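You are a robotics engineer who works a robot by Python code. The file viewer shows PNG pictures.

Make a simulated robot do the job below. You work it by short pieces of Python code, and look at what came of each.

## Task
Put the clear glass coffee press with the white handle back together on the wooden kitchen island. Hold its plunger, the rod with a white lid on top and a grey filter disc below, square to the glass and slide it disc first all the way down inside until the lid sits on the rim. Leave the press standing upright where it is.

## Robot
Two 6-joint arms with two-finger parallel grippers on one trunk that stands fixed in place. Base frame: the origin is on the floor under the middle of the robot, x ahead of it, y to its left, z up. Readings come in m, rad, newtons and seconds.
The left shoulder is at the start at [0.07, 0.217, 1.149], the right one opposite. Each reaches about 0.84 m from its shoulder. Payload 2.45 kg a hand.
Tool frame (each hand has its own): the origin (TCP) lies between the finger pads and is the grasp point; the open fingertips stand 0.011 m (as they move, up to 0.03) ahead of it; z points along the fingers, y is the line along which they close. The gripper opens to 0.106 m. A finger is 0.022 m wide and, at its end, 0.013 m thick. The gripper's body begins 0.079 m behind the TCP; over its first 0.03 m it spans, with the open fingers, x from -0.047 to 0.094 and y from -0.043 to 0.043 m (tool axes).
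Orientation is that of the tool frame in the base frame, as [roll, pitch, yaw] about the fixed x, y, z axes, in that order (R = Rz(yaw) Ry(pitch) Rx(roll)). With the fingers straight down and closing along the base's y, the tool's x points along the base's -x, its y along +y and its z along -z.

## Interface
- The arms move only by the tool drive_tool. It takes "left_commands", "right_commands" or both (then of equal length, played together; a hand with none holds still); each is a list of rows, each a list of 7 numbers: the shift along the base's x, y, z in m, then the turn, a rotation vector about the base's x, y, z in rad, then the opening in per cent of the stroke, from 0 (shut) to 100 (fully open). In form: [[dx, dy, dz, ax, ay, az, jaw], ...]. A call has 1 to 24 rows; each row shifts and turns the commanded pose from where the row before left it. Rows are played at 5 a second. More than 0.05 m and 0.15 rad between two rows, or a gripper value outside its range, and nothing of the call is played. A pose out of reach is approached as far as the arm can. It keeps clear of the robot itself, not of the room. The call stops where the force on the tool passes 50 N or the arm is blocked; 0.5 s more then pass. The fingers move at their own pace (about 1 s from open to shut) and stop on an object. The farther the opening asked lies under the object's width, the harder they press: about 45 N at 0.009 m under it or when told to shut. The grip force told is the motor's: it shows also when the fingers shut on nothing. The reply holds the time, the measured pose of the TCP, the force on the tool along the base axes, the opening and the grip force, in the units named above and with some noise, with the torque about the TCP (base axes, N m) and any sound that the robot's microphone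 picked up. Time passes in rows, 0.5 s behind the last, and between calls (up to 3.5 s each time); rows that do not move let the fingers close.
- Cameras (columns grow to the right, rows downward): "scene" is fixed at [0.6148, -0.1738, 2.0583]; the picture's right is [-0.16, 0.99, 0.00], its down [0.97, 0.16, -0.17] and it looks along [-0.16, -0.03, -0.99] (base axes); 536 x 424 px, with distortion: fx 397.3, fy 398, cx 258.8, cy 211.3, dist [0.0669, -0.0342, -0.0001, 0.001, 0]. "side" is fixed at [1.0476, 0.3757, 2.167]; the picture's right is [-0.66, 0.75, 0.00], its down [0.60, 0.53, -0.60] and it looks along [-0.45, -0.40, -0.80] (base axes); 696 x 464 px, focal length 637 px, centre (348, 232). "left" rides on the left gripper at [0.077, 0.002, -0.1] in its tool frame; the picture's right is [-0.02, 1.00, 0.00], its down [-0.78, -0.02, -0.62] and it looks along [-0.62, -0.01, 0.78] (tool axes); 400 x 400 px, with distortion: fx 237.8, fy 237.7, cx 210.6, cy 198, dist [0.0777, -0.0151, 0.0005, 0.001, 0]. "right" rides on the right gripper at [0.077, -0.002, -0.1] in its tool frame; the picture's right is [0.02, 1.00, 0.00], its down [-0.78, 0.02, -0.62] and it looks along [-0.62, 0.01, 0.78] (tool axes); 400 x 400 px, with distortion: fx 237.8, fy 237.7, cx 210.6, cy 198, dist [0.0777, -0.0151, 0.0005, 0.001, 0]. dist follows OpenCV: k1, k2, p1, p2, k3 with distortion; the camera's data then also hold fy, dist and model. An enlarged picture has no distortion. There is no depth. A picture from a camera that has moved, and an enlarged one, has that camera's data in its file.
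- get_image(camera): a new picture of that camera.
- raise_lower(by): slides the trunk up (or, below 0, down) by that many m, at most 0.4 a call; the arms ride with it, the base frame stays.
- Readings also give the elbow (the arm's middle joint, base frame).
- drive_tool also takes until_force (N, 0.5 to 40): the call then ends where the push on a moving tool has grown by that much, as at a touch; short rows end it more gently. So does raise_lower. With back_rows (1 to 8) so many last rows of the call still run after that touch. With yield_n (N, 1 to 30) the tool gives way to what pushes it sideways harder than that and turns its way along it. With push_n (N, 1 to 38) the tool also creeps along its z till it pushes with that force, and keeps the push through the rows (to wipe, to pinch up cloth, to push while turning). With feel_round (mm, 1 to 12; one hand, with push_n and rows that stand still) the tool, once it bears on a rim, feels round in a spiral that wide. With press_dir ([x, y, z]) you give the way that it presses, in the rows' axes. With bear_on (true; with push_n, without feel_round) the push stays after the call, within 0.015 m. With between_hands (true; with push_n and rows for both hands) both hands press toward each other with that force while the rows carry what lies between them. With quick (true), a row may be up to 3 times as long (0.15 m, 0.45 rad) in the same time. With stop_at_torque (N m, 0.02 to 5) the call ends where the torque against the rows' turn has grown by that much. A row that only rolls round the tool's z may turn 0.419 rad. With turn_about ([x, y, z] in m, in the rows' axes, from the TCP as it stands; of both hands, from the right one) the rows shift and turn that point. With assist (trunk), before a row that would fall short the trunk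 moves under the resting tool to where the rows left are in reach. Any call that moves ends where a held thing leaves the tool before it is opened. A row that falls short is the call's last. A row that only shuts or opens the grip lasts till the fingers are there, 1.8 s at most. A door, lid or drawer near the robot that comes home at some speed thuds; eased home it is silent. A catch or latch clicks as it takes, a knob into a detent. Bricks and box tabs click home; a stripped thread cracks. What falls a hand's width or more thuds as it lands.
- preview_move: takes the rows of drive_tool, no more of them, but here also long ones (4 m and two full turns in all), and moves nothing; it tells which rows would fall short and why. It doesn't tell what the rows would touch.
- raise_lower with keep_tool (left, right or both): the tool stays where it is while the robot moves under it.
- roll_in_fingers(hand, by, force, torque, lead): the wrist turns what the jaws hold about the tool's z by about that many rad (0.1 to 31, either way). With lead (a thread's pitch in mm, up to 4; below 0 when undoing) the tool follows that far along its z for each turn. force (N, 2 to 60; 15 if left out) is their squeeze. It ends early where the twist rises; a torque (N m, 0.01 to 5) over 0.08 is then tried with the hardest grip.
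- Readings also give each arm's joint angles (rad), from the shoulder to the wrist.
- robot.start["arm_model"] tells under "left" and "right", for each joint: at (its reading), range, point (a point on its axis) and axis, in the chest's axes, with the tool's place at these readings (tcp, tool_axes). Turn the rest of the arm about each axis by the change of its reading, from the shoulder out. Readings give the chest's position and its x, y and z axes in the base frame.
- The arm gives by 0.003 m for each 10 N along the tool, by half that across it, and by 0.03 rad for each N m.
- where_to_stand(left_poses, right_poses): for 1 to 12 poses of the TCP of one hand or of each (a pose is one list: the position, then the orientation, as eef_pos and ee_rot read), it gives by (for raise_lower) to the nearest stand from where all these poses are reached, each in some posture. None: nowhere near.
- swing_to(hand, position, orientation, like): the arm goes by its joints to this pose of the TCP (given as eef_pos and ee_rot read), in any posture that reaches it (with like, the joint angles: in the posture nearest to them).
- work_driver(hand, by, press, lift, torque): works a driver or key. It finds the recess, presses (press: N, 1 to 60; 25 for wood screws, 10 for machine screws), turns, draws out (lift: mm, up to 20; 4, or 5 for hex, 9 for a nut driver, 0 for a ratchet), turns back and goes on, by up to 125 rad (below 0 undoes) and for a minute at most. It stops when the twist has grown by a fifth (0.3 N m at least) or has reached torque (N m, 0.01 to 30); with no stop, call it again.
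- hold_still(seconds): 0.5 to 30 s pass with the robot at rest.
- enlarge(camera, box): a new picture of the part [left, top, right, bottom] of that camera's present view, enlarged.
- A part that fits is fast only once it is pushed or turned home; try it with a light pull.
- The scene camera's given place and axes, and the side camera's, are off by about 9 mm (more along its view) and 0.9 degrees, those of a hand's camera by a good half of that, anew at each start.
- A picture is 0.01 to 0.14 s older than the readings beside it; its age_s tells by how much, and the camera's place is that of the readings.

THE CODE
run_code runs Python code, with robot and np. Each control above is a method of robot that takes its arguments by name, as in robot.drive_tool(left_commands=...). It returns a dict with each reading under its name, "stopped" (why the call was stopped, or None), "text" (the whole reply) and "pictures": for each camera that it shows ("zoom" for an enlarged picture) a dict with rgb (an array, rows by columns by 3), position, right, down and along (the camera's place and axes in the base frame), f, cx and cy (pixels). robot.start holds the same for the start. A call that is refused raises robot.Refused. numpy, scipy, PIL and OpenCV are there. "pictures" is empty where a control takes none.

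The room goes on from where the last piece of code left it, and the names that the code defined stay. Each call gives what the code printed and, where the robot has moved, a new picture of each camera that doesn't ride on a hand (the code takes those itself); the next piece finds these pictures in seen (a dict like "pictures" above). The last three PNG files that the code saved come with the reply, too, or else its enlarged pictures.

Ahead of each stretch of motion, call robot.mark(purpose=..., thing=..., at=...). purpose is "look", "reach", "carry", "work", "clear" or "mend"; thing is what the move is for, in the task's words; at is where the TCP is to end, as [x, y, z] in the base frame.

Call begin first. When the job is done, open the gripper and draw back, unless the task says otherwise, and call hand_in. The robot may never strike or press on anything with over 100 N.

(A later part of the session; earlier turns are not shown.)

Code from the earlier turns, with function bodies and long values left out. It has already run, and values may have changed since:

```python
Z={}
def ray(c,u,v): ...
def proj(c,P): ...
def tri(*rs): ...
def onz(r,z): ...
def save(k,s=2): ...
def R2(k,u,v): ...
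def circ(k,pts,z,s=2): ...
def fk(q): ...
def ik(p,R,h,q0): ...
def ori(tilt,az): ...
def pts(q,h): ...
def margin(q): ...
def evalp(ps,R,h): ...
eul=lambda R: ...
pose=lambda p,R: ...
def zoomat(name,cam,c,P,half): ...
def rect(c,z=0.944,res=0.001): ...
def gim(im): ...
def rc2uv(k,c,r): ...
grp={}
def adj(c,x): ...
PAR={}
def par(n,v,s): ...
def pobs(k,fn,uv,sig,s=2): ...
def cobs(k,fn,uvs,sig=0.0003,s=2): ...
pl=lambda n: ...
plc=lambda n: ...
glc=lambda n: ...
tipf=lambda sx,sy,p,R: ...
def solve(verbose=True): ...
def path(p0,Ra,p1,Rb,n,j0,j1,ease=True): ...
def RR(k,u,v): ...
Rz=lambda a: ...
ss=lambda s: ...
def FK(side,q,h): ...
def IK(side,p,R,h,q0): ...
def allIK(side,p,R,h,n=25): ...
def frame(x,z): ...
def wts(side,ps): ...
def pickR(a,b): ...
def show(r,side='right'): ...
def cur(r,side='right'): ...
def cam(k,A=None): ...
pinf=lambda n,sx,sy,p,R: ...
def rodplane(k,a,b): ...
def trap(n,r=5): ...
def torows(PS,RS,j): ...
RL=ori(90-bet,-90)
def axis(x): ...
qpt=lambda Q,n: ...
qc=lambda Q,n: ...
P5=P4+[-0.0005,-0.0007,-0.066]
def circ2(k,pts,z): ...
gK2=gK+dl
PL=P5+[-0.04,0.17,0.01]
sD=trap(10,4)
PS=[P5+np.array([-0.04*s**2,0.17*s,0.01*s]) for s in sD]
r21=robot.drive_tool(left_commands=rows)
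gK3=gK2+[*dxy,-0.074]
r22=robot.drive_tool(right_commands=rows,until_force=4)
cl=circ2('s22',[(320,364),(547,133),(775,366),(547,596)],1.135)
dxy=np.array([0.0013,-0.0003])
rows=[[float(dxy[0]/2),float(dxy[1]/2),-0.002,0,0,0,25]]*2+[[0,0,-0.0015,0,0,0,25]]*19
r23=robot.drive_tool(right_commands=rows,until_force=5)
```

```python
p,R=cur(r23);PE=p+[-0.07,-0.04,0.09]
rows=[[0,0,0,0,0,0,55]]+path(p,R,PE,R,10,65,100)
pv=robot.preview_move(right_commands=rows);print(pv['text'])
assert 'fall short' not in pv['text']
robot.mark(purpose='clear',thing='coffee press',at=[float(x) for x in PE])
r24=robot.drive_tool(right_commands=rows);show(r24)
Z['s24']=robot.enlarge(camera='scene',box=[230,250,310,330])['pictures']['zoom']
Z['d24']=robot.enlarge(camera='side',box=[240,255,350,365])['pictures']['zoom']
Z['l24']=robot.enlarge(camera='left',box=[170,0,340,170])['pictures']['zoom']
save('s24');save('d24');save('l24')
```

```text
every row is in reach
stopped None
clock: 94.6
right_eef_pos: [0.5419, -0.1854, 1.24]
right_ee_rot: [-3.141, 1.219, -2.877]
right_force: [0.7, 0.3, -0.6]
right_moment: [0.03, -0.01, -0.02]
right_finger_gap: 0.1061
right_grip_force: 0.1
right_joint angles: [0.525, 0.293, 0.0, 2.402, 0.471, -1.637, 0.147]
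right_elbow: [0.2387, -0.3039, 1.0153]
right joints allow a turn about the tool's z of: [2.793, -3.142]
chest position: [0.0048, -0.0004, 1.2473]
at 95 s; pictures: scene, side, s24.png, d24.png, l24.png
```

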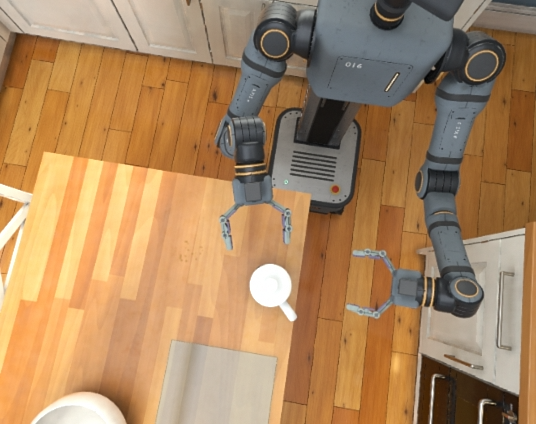

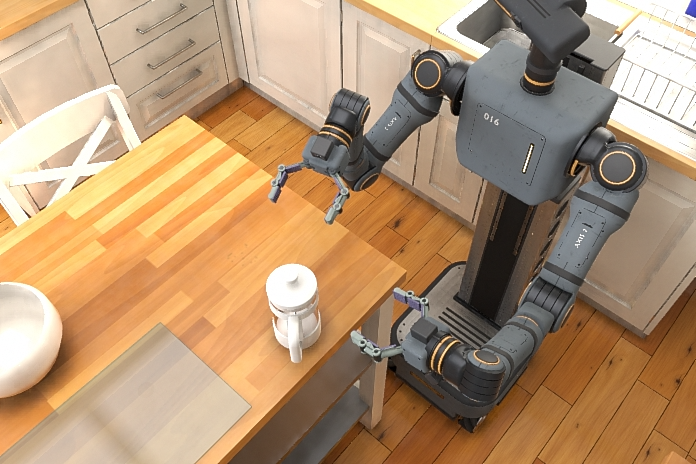

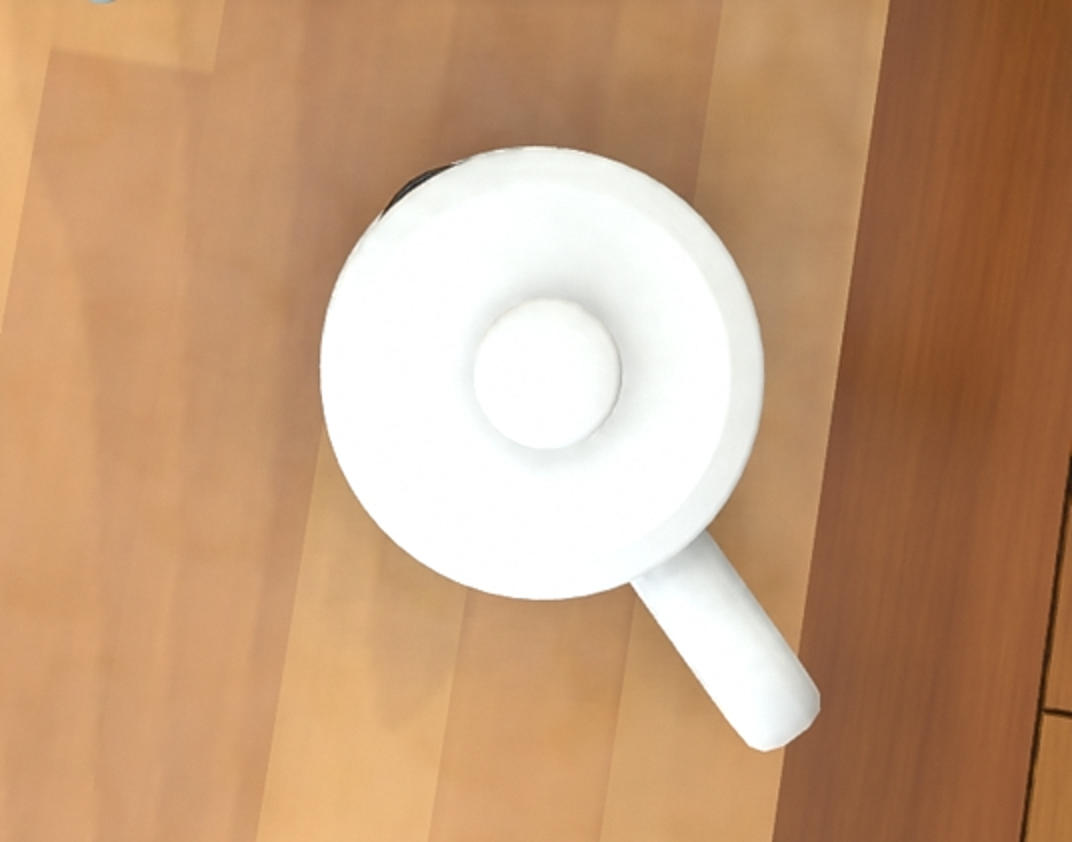

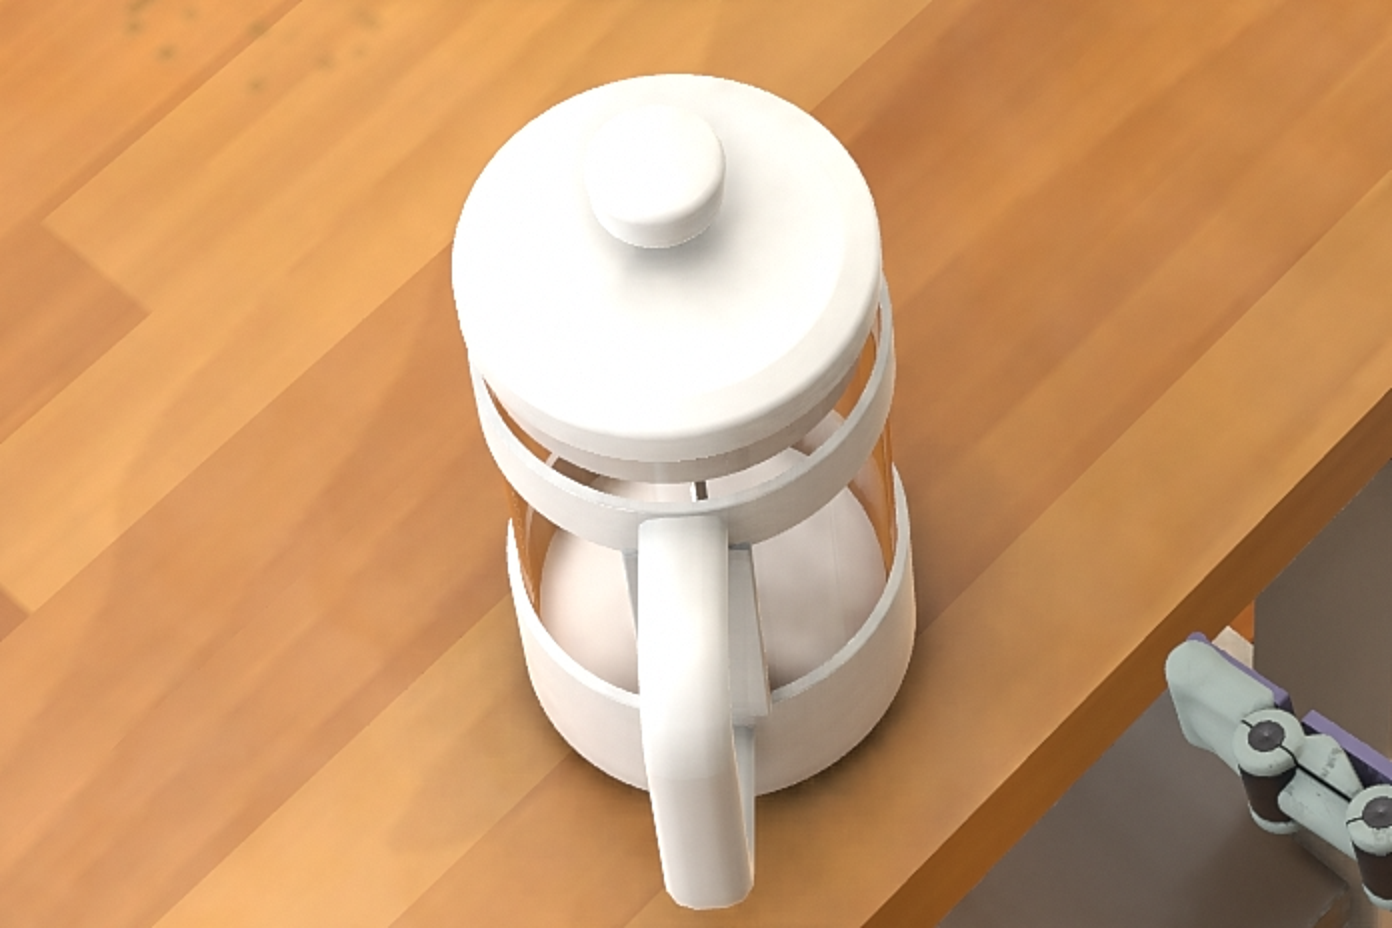

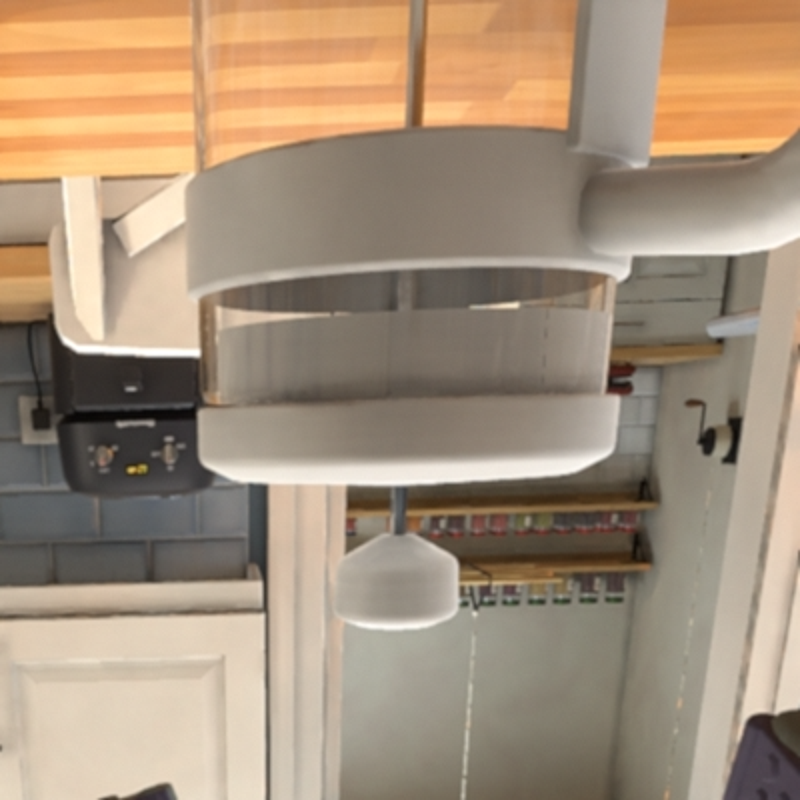

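Request:
hand_in()

```text
Handed in.
```

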